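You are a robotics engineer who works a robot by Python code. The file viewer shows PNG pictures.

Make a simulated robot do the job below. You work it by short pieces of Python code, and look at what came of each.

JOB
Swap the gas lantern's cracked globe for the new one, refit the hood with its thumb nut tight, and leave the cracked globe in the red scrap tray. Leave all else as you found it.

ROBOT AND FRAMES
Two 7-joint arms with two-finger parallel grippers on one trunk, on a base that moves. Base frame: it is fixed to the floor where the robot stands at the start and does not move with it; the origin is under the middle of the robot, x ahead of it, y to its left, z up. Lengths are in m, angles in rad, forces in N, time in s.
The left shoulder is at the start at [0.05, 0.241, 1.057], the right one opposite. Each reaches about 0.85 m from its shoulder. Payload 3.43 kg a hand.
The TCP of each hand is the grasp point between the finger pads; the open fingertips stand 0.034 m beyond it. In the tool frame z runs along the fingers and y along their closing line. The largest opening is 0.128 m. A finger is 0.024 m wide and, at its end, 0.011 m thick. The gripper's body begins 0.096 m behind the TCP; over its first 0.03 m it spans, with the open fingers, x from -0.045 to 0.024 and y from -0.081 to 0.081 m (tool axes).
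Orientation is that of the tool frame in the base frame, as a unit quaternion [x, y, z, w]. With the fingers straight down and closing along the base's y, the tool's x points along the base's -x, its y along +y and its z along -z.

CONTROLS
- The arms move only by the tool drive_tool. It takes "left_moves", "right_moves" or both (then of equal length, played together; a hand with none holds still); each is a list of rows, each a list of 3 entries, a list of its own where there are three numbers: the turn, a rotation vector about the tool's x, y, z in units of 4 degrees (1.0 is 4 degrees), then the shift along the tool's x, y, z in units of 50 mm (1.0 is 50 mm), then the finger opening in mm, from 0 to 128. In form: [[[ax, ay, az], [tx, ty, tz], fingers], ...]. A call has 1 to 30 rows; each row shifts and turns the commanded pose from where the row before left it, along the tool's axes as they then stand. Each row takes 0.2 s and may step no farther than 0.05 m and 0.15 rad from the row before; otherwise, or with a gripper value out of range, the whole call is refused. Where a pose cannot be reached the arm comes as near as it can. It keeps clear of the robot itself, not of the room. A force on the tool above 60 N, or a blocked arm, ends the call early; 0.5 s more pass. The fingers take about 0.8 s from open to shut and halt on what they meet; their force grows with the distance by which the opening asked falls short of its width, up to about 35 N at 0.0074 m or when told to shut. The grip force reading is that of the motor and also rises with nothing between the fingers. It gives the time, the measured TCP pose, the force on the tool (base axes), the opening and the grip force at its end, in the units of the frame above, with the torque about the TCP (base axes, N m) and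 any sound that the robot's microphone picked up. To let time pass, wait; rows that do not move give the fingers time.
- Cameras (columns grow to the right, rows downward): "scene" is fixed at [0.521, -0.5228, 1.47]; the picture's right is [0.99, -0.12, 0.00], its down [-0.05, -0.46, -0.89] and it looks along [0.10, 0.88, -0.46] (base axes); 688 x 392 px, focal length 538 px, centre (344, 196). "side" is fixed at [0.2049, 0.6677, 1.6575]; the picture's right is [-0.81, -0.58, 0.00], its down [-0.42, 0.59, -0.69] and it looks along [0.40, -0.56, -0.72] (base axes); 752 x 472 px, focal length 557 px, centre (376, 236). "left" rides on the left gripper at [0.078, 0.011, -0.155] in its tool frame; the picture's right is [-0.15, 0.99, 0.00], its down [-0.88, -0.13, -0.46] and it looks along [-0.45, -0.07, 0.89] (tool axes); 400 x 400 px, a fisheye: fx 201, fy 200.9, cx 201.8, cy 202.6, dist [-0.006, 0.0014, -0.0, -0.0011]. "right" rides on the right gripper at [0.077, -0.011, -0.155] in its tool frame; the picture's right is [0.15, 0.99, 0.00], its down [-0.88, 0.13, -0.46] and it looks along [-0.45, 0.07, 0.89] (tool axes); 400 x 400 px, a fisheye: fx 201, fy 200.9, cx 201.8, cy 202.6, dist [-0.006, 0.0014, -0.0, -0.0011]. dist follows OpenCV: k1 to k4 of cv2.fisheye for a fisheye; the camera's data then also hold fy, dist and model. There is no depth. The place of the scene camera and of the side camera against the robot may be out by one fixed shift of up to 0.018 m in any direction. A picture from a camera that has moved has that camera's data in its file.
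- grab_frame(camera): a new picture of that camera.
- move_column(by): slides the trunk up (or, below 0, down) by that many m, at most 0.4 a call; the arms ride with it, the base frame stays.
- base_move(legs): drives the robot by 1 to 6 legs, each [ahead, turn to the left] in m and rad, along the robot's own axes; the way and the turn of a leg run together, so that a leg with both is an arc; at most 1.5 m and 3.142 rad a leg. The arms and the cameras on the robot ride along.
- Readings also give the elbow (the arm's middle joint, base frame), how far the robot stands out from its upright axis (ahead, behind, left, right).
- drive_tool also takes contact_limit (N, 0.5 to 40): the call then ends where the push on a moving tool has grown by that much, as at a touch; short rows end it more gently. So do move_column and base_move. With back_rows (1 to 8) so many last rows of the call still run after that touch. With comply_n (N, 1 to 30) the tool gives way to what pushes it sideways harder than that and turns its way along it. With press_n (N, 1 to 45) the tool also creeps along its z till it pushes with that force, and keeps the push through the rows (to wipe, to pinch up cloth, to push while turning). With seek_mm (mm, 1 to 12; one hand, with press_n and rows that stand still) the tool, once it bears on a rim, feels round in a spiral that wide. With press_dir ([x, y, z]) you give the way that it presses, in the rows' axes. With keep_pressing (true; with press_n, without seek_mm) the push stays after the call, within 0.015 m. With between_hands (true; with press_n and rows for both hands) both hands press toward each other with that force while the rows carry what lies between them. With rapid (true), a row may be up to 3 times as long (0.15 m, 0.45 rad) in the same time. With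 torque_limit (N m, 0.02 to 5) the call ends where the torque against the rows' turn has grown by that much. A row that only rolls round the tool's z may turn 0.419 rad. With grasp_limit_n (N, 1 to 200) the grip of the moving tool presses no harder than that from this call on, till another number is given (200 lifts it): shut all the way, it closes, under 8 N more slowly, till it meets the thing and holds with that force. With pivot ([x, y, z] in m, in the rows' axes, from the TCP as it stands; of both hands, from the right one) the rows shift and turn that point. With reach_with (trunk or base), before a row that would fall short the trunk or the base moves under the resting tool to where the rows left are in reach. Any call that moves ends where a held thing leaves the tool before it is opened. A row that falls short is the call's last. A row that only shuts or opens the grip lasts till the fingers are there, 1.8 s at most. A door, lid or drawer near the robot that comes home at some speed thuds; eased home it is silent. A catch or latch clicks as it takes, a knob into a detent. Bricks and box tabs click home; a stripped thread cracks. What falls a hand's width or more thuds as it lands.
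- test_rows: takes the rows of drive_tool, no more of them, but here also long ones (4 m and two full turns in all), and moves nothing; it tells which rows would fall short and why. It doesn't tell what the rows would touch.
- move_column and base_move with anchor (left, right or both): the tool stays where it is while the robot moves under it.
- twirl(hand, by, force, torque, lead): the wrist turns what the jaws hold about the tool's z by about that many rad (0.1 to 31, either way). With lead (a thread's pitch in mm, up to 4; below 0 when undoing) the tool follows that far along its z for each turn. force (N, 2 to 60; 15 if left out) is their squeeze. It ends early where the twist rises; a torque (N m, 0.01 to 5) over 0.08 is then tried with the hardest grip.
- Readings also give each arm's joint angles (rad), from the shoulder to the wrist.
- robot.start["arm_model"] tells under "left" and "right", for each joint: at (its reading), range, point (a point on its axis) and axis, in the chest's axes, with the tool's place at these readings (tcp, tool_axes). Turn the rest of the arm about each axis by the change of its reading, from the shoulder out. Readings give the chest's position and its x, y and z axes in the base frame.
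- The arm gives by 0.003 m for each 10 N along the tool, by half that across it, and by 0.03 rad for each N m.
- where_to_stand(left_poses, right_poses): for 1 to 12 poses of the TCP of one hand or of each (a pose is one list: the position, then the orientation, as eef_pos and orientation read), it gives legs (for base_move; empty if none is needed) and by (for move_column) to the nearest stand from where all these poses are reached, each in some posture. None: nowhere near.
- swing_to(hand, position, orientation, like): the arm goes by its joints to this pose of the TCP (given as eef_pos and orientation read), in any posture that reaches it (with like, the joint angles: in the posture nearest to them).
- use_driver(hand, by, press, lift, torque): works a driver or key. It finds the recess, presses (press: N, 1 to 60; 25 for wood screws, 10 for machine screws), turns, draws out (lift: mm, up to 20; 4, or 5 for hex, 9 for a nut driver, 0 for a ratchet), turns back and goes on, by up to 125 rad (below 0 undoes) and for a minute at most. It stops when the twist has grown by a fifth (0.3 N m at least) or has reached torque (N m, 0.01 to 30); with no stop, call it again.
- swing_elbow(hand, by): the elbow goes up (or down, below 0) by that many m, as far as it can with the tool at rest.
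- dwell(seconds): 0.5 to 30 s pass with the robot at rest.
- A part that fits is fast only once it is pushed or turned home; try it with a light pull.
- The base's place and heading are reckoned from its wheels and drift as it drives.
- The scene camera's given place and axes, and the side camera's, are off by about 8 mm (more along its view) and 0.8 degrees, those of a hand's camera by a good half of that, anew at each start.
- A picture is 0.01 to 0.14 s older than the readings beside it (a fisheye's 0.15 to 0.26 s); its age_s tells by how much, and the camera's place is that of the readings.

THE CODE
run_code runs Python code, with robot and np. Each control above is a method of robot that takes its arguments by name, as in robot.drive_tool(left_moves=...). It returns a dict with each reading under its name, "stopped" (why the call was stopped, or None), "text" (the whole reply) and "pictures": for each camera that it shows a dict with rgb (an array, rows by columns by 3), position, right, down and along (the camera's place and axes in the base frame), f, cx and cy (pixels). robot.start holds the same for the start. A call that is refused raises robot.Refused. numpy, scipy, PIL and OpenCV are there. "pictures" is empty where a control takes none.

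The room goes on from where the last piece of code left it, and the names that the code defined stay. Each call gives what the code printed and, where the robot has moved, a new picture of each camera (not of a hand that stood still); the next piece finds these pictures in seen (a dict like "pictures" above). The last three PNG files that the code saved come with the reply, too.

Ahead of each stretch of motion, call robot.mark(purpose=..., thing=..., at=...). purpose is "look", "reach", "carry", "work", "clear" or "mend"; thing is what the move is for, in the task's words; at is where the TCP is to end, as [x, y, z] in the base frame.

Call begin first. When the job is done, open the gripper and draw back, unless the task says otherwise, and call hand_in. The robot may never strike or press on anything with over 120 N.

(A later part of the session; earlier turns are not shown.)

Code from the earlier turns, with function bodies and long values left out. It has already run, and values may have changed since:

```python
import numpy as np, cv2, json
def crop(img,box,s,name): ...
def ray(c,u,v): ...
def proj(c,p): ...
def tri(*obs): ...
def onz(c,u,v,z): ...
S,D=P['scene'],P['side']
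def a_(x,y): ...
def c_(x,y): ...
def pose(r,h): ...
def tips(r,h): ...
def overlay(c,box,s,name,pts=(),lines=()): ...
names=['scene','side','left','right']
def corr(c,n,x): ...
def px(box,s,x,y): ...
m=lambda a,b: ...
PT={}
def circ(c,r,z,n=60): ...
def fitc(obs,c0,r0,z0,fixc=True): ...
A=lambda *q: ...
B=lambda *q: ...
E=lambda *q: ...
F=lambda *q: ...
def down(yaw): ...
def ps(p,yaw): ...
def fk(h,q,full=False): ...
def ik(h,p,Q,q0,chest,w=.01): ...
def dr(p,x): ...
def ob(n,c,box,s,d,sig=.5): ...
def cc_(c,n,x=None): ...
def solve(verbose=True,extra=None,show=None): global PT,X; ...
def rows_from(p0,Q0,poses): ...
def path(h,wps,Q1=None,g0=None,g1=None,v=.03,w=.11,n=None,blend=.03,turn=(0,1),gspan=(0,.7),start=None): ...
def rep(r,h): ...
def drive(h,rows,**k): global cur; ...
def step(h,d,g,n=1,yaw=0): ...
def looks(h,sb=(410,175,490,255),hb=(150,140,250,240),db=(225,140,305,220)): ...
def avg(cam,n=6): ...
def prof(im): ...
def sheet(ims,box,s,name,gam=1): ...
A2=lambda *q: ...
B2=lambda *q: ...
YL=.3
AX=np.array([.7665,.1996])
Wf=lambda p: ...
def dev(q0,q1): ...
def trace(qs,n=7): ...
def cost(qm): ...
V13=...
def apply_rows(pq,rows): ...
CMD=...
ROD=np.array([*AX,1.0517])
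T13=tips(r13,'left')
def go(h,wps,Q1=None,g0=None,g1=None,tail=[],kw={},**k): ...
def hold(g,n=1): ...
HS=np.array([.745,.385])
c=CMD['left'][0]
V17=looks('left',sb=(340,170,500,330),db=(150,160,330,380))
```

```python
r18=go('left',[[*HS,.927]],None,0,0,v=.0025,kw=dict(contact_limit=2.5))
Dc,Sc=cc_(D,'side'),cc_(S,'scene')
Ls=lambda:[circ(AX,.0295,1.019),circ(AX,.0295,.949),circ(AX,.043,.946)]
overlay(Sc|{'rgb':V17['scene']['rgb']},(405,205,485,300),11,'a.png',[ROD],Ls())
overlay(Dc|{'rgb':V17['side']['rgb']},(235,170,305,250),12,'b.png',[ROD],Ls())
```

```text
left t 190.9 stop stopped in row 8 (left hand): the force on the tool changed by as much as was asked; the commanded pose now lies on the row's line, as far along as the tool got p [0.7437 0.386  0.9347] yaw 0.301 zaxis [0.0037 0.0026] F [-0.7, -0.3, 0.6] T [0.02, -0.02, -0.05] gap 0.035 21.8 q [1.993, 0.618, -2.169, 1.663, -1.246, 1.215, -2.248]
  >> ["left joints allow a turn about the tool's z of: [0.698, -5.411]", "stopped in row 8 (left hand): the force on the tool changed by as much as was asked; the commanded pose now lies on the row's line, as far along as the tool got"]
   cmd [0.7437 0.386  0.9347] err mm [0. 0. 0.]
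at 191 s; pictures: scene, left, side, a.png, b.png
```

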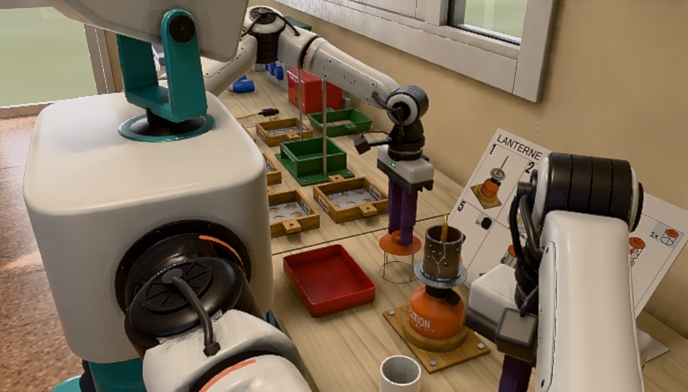

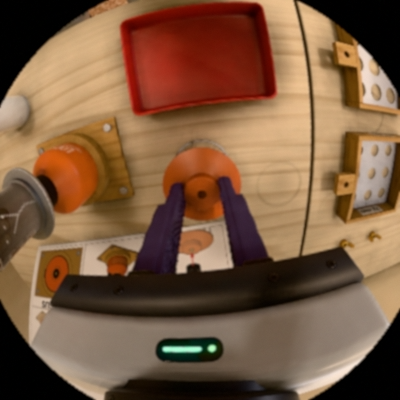

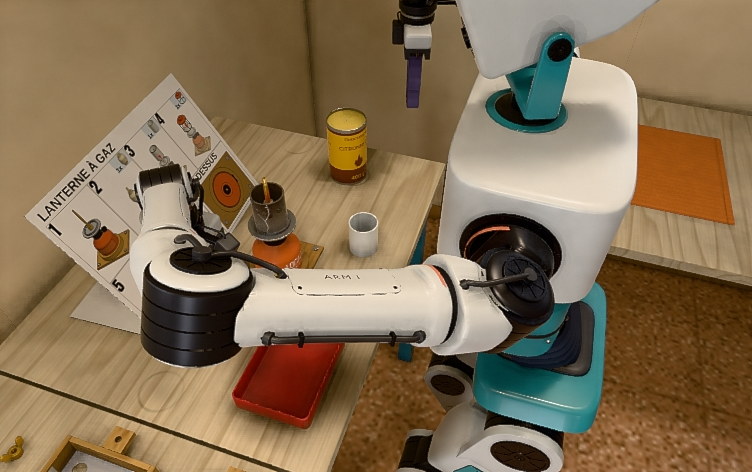

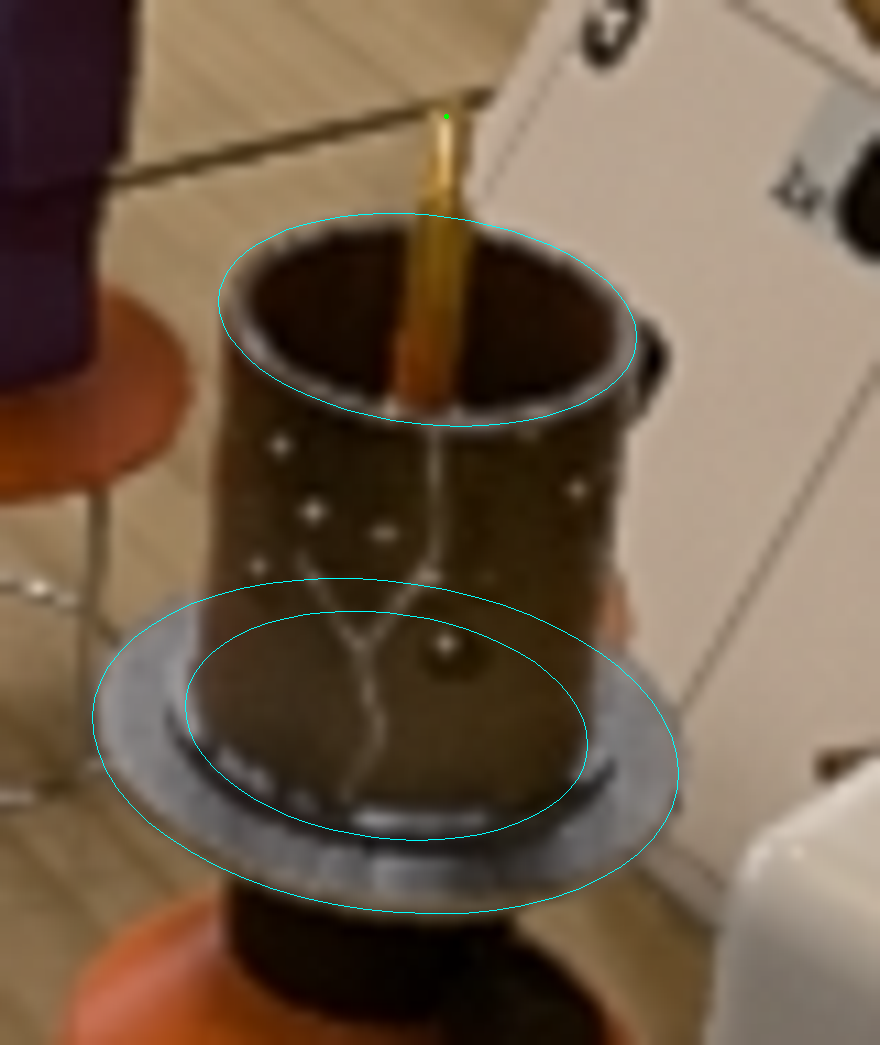

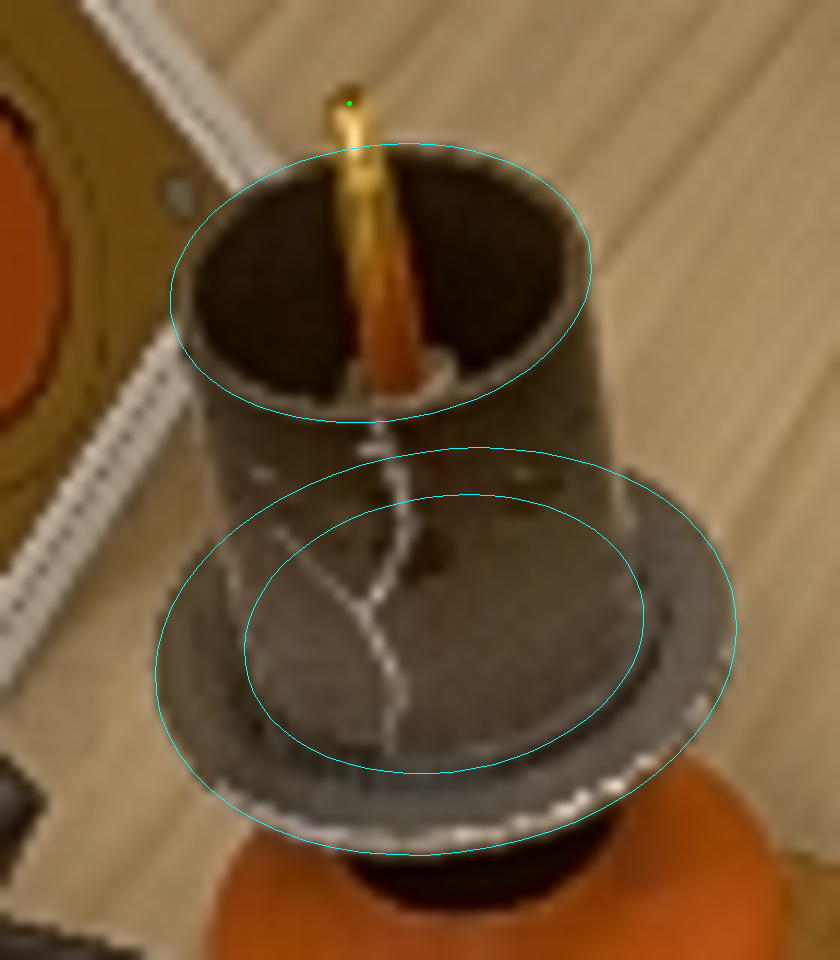

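```python
HOODSET=pose(r18,'left')
CMD['left']=(np.array([*HS,.9347]),down(YL))
robot.mark(purpose='clear',thing='hood',at=[*HS,1.0])
drive('left',hold(50))
robot.mark(purpose='reach',thing='cracked globe',at=[*AX,1.02])
GA=np.array([.7660,.1993])
r19=go('left',[[*HS,1.02],[.752,.32,1.125],[*GA,1.125],[*GA,1.021]],None,50,84,v=.028,blend=.04,gspan=(.1,.55))
V19=looks('left',sb=(400,190,490,310),hb=(130,120,270,260),db=(225,160,315,260))
```

```text
left t 191.7 stop None p [0.7451 0.3843 0.936 ] yaw 0.301 zaxis [0.0037 0.0026] F [-1.7, -0.8, 0.3] T [0.02, 0.0, 0.02] gap 0.0496 0.0 q [1.993, 0.616, -2.169, 1.665, -1.246, 1.215, -2.244]
  >> ["left joints allow a turn about the tool's z of: [0.698, -5.411]"]
left t 196.1 stop None p [0.7653 0.1987 1.0228] yaw 0.301 zaxis [0.002  0.0003] F [0.5, -0.2, -0.7] T [-0.01, 0.04, -0.04] gap 0.0839 0.1 q [2.108, 0.175, -2.005, 1.513, -1.005, 1.314, -1.986]
  >> ["left joints allow a turn about the tool's z of: [1.047, -5.411]"]
   cmd [0.766  0.1993 1.021 ] err mm [-0.7 -0.6  1.8]
at 196 s; pictures: scene, left, side, a.png, b.png, c.png
```

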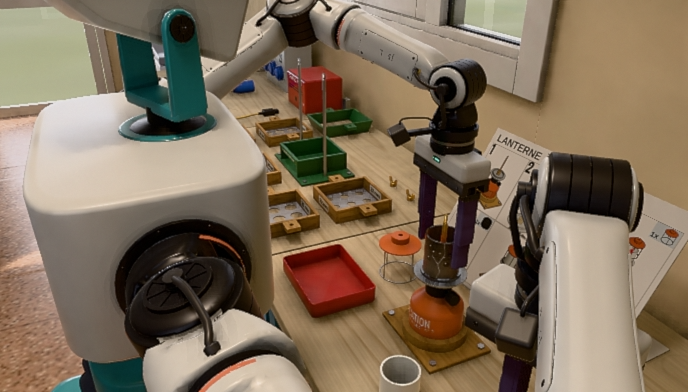

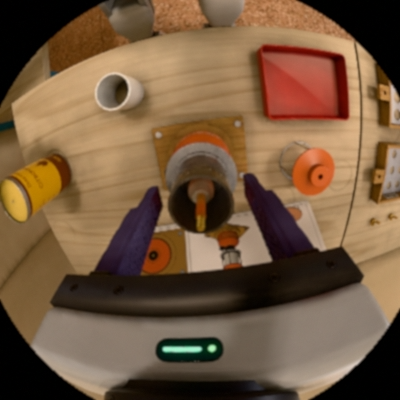

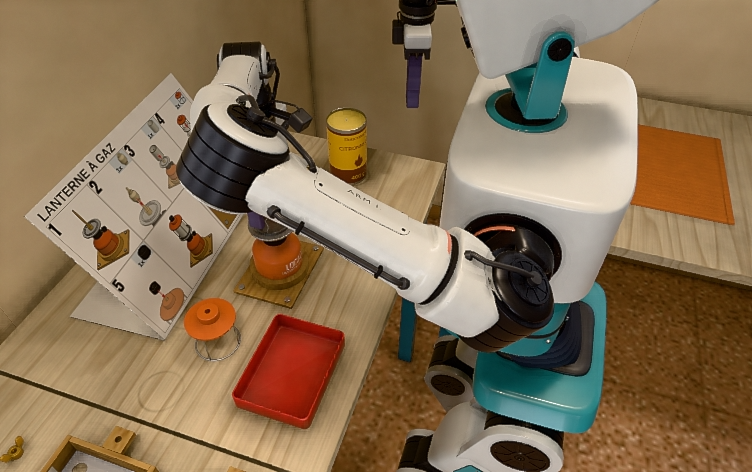

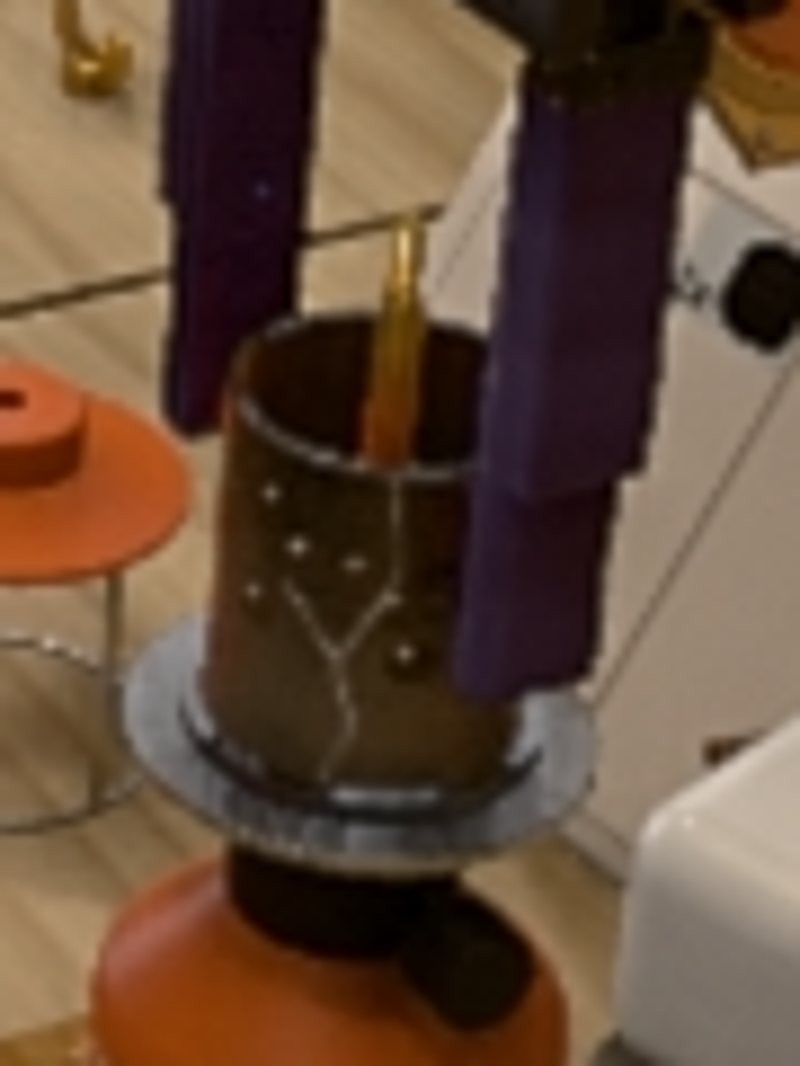

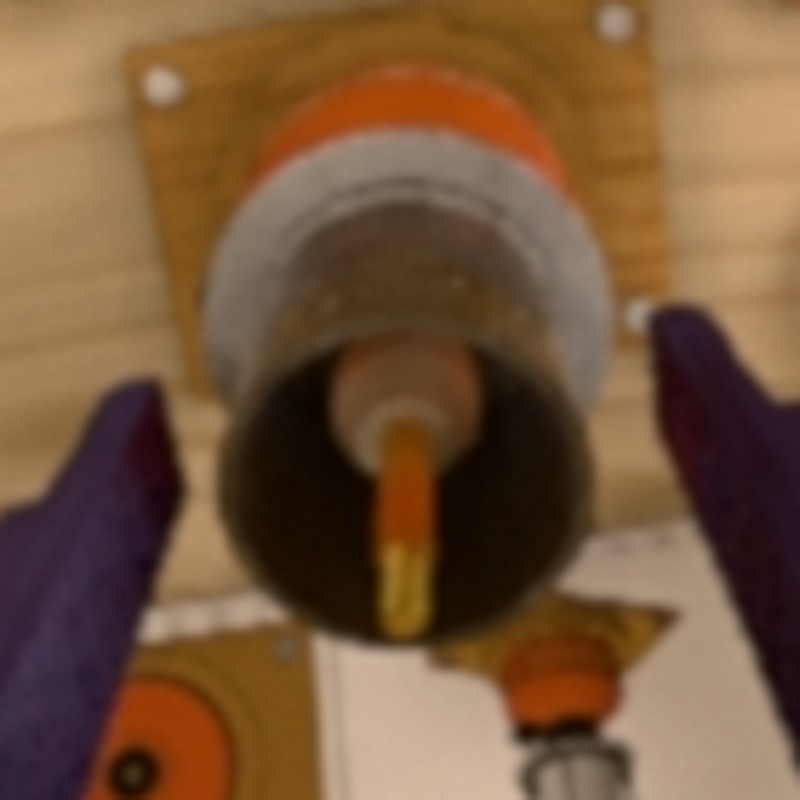

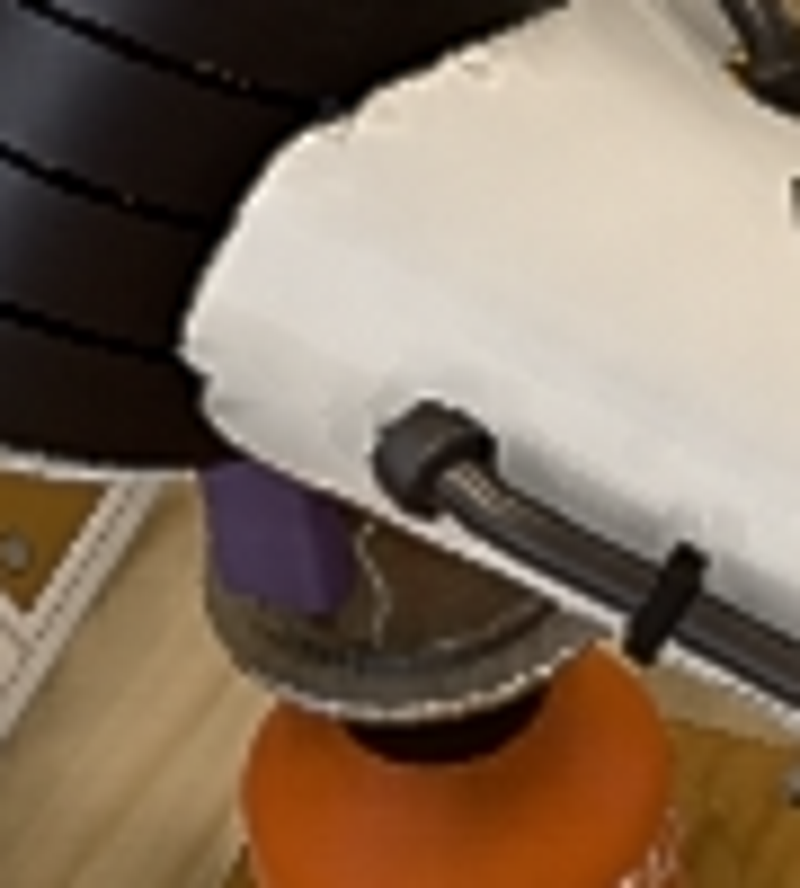

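```python
c=CMD['left'][0]
r20=go('left',[c+[.0009,.0007,-.001]],None,74,68,n=1,tail=hold(0),kw=dict(grasp_limit_n=11))
V20={k:robot.grab_frame(camera=k)['pictures'][k] for k in names}
GLOBECMD=CMD['left']
TRAY=np.mean([PT[k] for k in('t1','t2','t3','t4')],0);print(TRAY)
robot.mark(purpose='carry',thing='cracked globe',at=[TRAY[0],TRAY[1],.893])
c=CMD['left'][0]
r21=go('left',[c+[0,0,.016]],None,0,0,v=.005,kw=dict(contact_limit=6))
V21=looks('left',sb=(400,190,490,310),hb=(130,120,270,260),db=(225,160,315,260))
```

```text
left t 198.6 stop None p [0.7654 0.2001 1.0214] yaw 0.299 zaxis [0.002  0.0003] F [-0.4, -0.1, -0.3] T [0.03, 0.02, 0.03] gap 0.0572 10.4 q [2.105, 0.175, -2.007, 1.51, -1.009, 1.312, -1.99]
  >> ["left joints allow a turn about the tool's z of: [1.047, -5.411]"]
   cmd [0.7669 0.2    1.02  ] err mm [-1.5  0.1  1.4]
[0.59720484 0.35843494 0.85199023]
left t 200.1 stop None p [0.7675 0.2003 1.0362] yaw 0.299 zaxis [0.002  0.0003] F [-0.5, 0.0, -0.9] T [0.01, 0.01, -0.01] gap 0.0572 10.2 q [2.122, 0.178, -1.986, 1.491, -0.991, 1.349, -2.0]
  >> ["left joints allow a turn about the tool's z of: [1.047, -5.411]"]
   cmd [0.7669 0.2    1.036 ] err mm [0.6 0.3 0.2]
at 200 s; pictures: scene, left, side, a.png, b.png, c.png
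```

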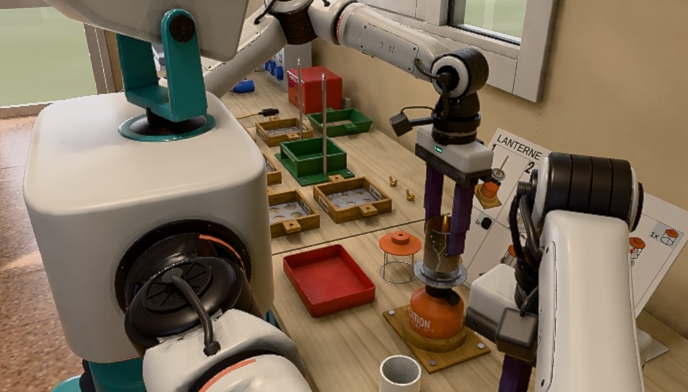

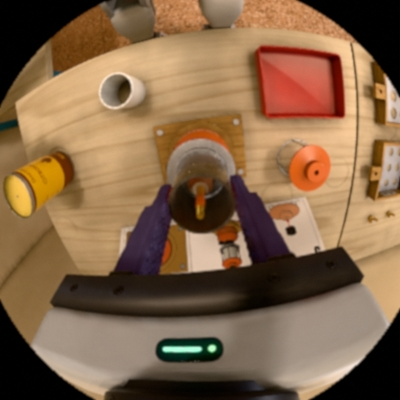

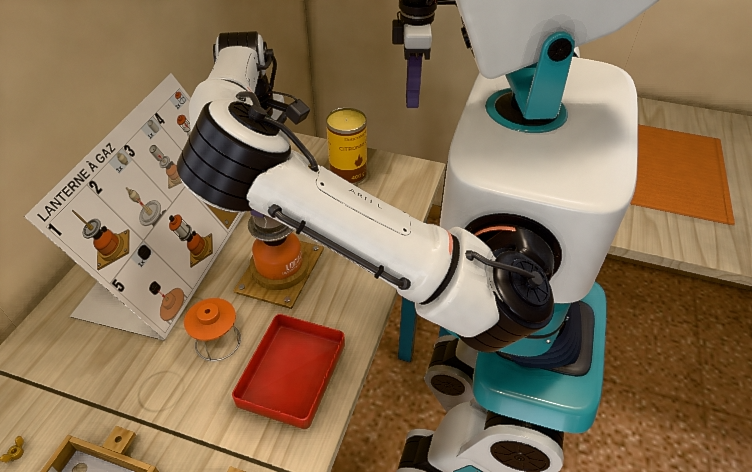

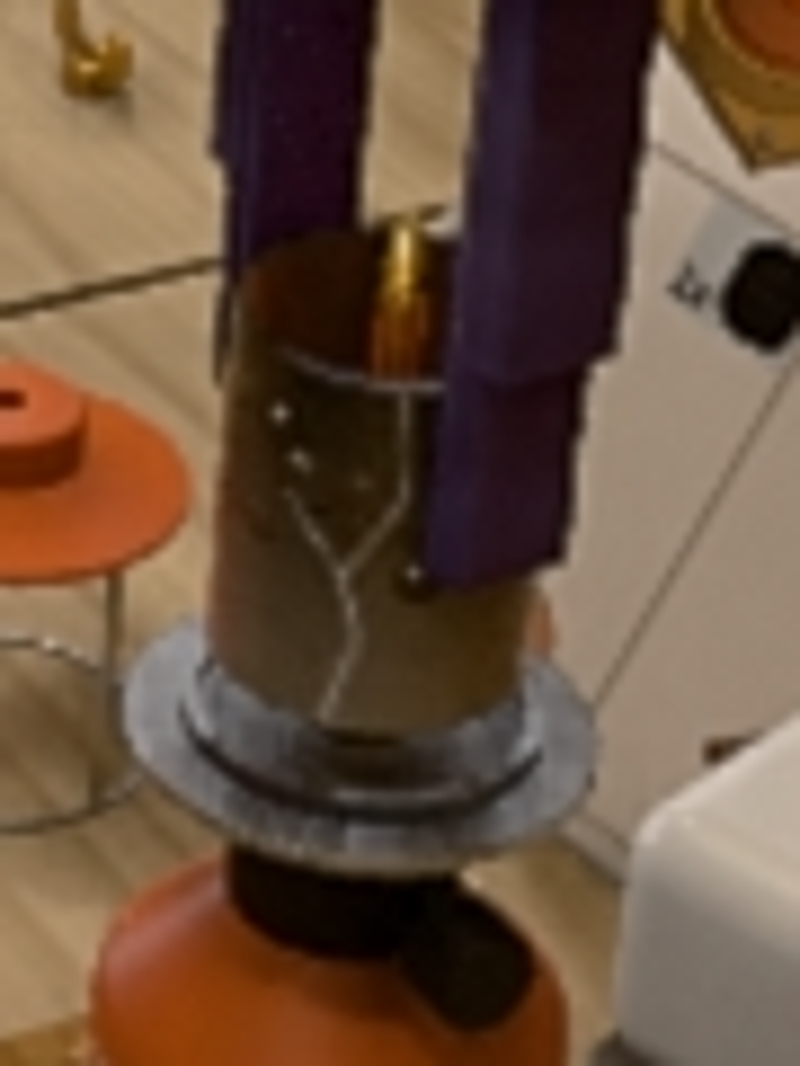

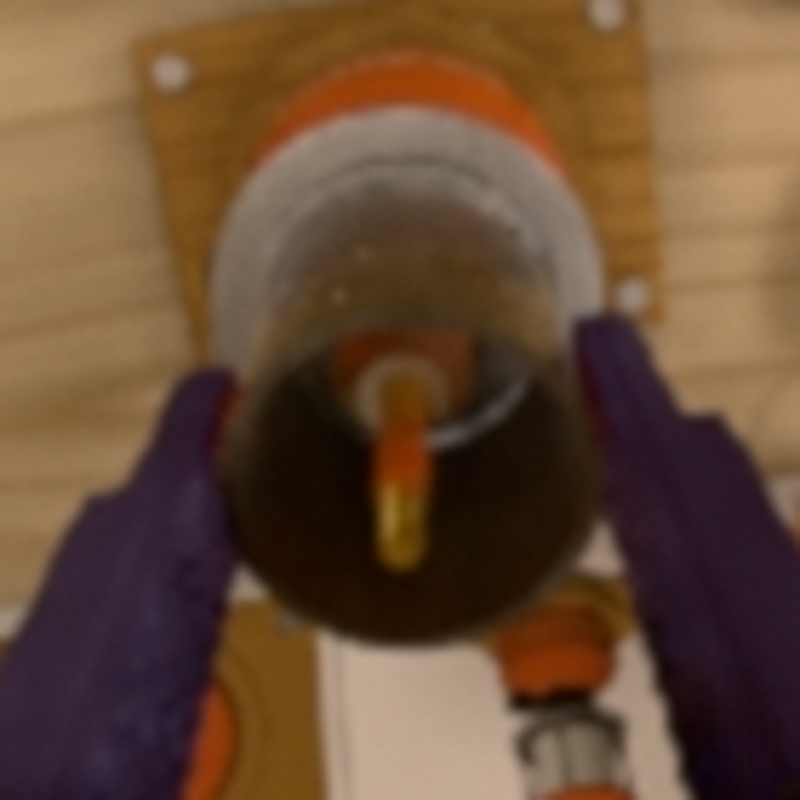

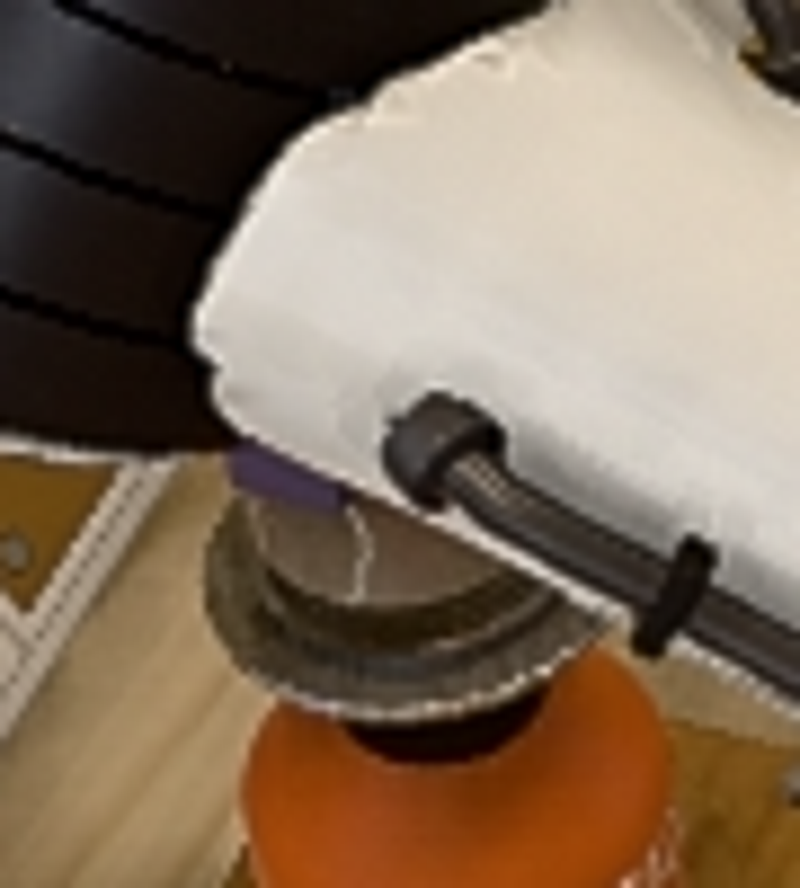

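```python
c=CMD['left'][0];TS=np.array([.600,.358])
wp=[[c[0]-.0004,c[1]-.0003,1.165],[.67,.29,1.15],[*TS,1.03],[*TS,.906]]
print(robot.test_rows(left_moves=path('left',wp,None,0,0,v=.027,blend=.028,start=CMD['left']))['text'])
r22=go('left',wp,None,0,0,v=.027,blend=.028)
r23=go('left',[[*TS,.886]],None,0,0,v=.0025,kw=dict(contact_limit=2.5))
V23=looks('left',sb=(270,170,490,330),hb=(100,100,300,300),db=(225,160,315,260))
```

```text
every row is in reach
left t 205.7 stop None p [0.6    0.3581 0.9065] yaw 0.297 zaxis [0.002  0.0003] F [0.3, -0.4, -0.1] T [0.0, -0.03, -0.02] gap 0.0572 10.6 q [2.012, 0.908, -2.201, 2.264, -1.532, 1.192, -1.869]
  >> ["left joints allow a turn about the tool's z of: [1.047, -4.887]"]
   cmd [0.6   0.358 0.906] err mm [0.  0.1 0.5]
left t 208.0 stop stopped in row 9 (left hand): the force on the tool changed by as much as was asked; the commanded pose now lies on the row's line, as far along as the tool got p [0.5997 0.3583 0.8935] yaw 0.297 zaxis [0.002  0.0003] F [-0.9, 0.2, 0.5] T [0.01, 0.0, 0.01] gap 0.0572 9.9 q [1.932, 0.923, -2.157, 2.258, -1.59, 1.206, -1.857]
  >> ["left joints allow a turn about the tool's z of: [1.047, -4.712]", "stopped in row 9 (left hand): the force on the tool changed by as much as was asked; the commanded pose now lies on the row's line, as far along as the tool got"]
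   cmd [0.5997 0.3583 0.8935] err mm [0. 0. 0.]
at 208 s; pictures: scene, left, side, a.png, b.png, c.png
```

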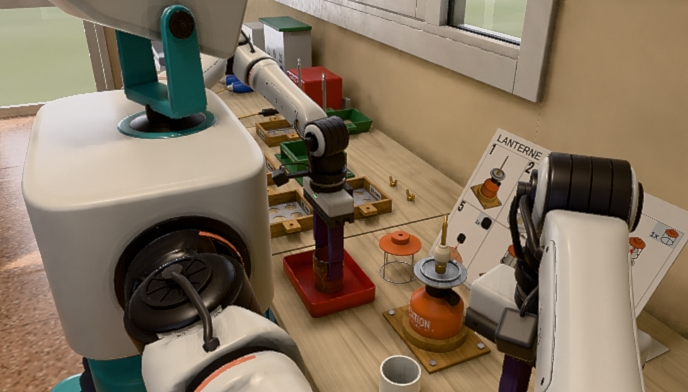

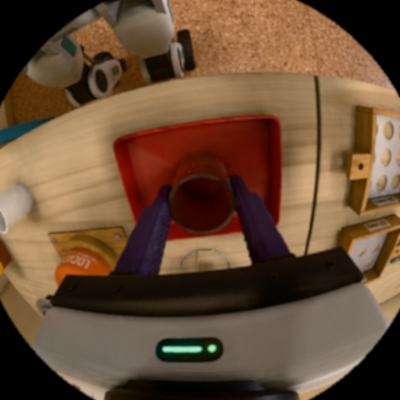

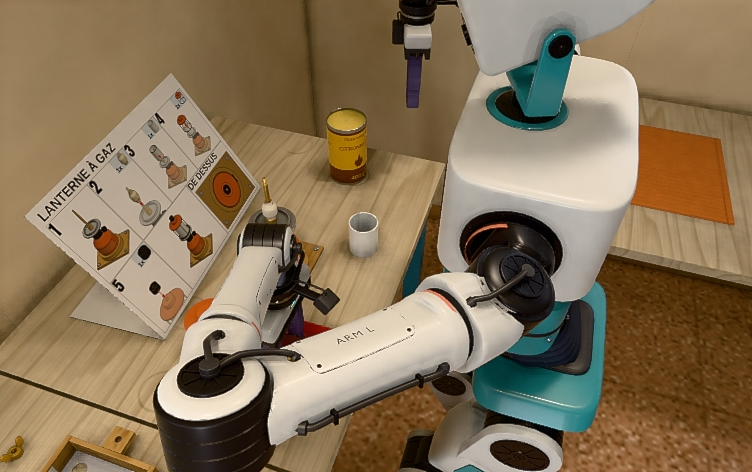

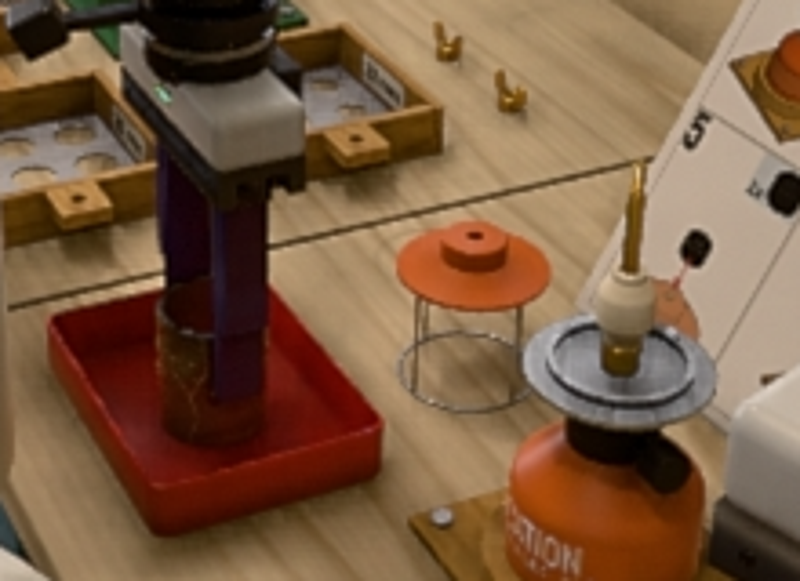

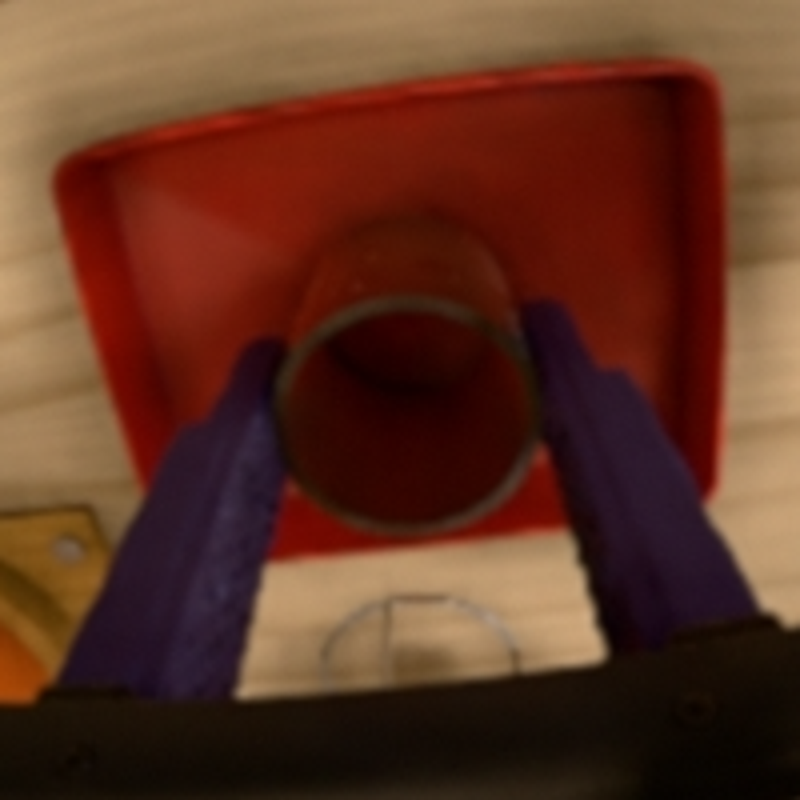

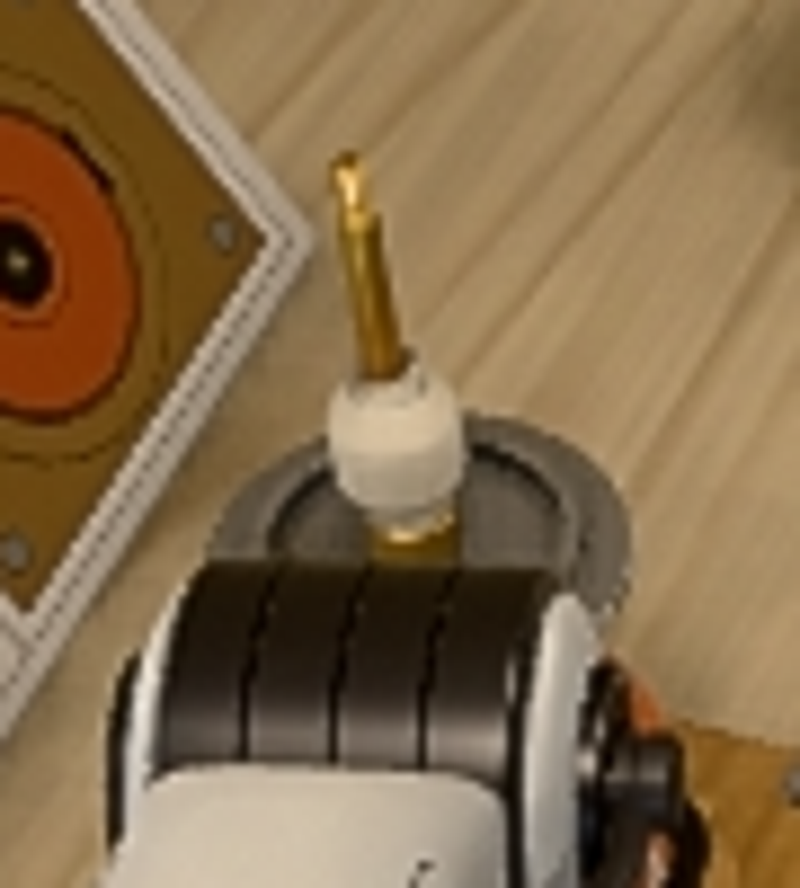

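```python
CMD['left']=(np.array([*TS,.8935]),down(YL))
NG=PT['new'][:2].copy()
robot.mark(purpose='clear',thing='cracked globe',at=[*TS,.96])
drive('left',hold(80))
robot.mark(purpose='reach',thing='new globe',at=[*NG,.889])
wp=[[*TS,.975],[.63,.2,.985],[*NG,.975],[*NG,.889]]
print(robot.test_rows(left_moves=path('left',wp,None,80,84,v=.03,blend=.04,start=CMD['left']))['text'])
r24=go('left',wp,None,80,84,v=.03,blend=.04)
V24=looks('left',sb=(330,280,470,392),hb=(130,120,270,260),db=(300,170,420,290))
```

```text
left t 208.7 stop None p [0.5997 0.3583 0.8934] yaw 0.297 zaxis [0.002  0.0003] F [0.2, 0.1, 0.1] T [0.01, -0.01, 0.0] gap 0.0803 0.2 q [1.932, 0.923, -2.157, 2.258, -1.59, 1.206, -1.857]
  >> ["left joints allow a turn about the tool's z of: [1.047, -4.712]"]
every row is in reach
left t 213.0 stop None p [0.6695 0.0543 0.8894] yaw 0.303 zaxis [-0.0037 -0.0026] F [0.3, -0.6, -0.5] T [0.0, -0.01, 0.02] gap 0.0832 0.0 q [1.834, -0.141, -1.957, 1.686, -1.333, 1.131, -1.408]
  >> ["left joints allow a turn about the tool's z of: [1.571, -2.443]"]
   cmd [0.6711 0.0549 0.889 ] err mm [-1.6 -0.6  0.4]
at 213 s; pictures: scene, left, side, a.png, b.png, c.png
```

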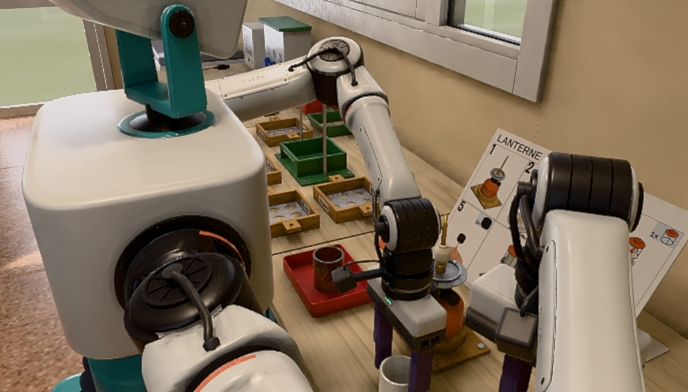

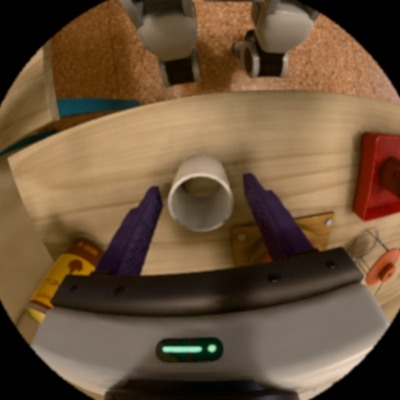

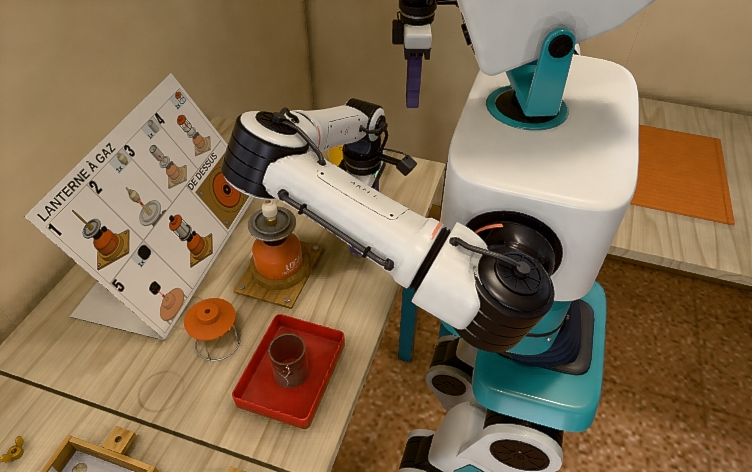

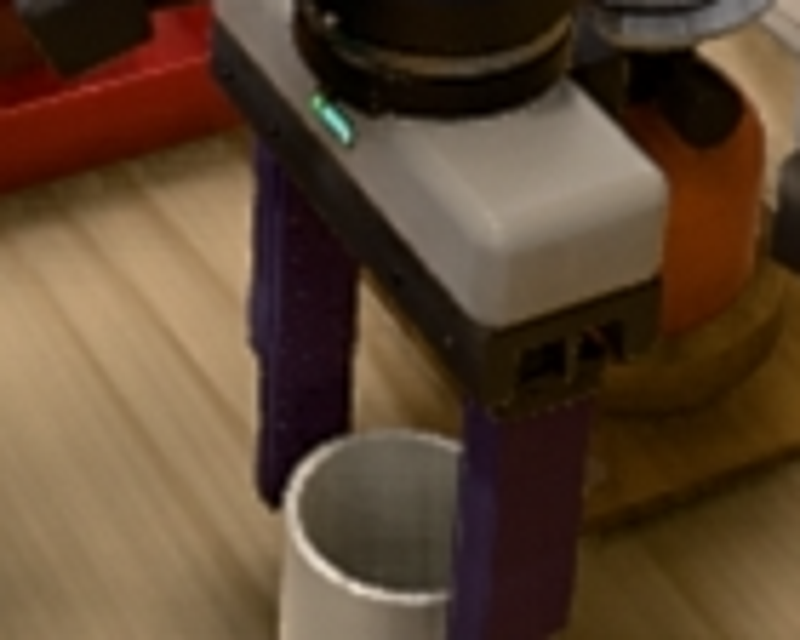

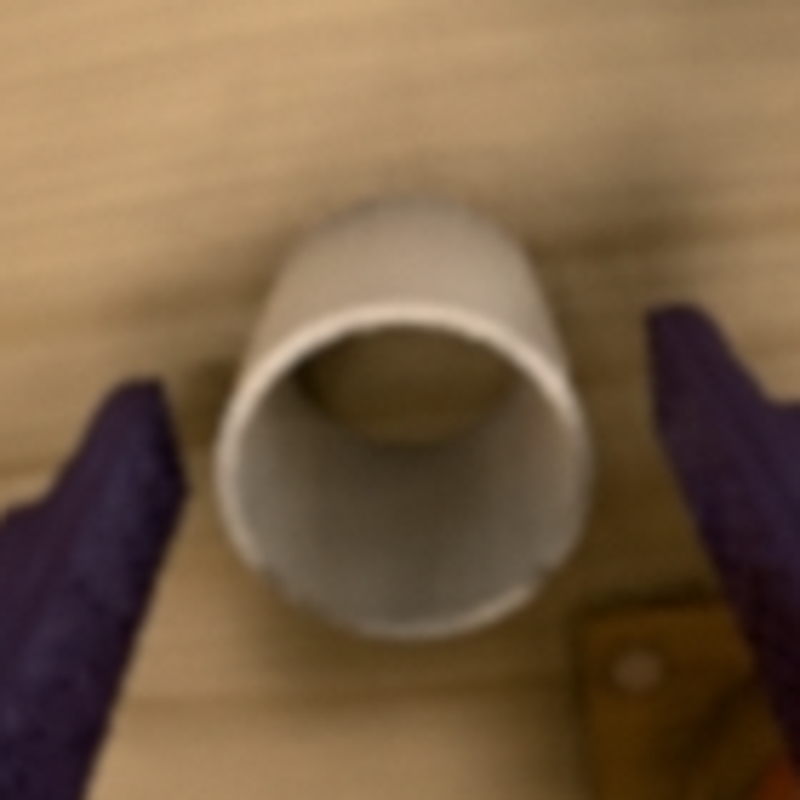

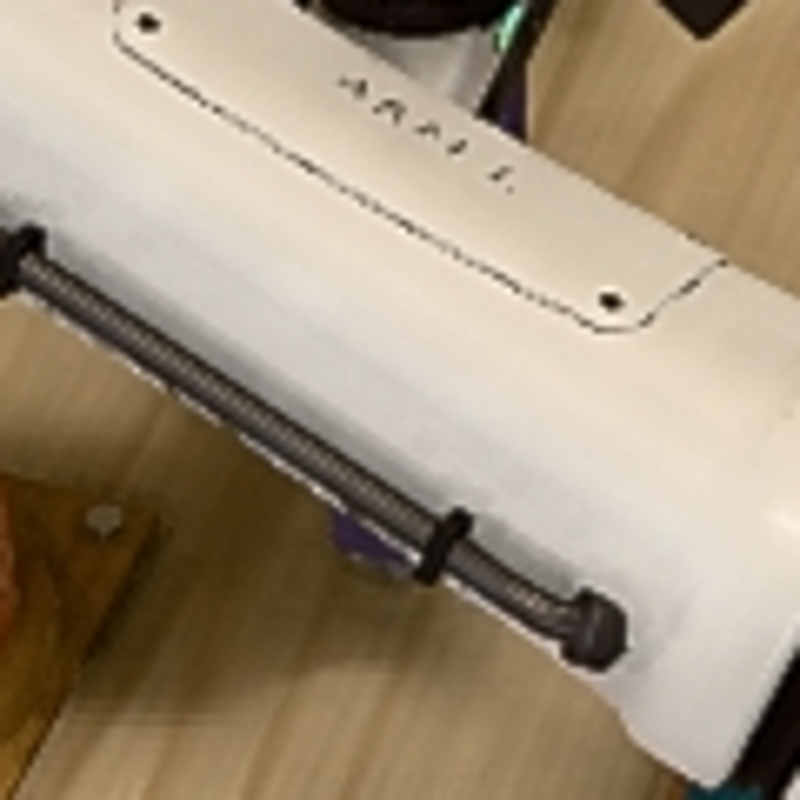

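```python
r25=drive('left',hold(70)+hold(0),grasp_limit_n=12)
V25=looks('left',sb=(330,280,470,392),hb=(130,120,270,260),db=(300,170,420,290))
def tool_circ(r,h,c,rad,z,n=60):
    p,Q=pose(r,h);a=np.linspace(0,2*np.pi,n)
    return p+Q.apply(np.stack([c[0]+rad*np.cos(a),c[1]+rad*np.sin(a),0*a+z],1))
for nm,V,r in(('a.png',V20,r20),('b.png',V25,r25),('c.png',V23,r23)):
    c=cc_(V['left'],'left');c['rgb']=(255*(np.asarray(c['rgb'])/255.)**.7)
    overlay(c,(155,140,250,240),10,nm,[],[tool_circ(r,'left',(0,0),.029,.003),tool_circ(r,'left',(0,0),.026,.003),tool_circ(r,'left',(0,0),.029,.073)])
```

```text
left t 215.4 stop None p [0.6699 0.0562 0.8897] yaw 0.299 zaxis [-0.0014 -0.0043] F [0.9, 0.2, -0.5] T [0.03, 0.04, 0.02] gap 0.0569 10.5 q [1.834, -0.14, -1.957, 1.688, -1.335, 1.131, -1.408]
  >> ["left joints allow a turn about the tool's z of: [1.571, -2.443]"]
at 215 s; pictures: scene, left, side, a.png, b.png, c.png
```

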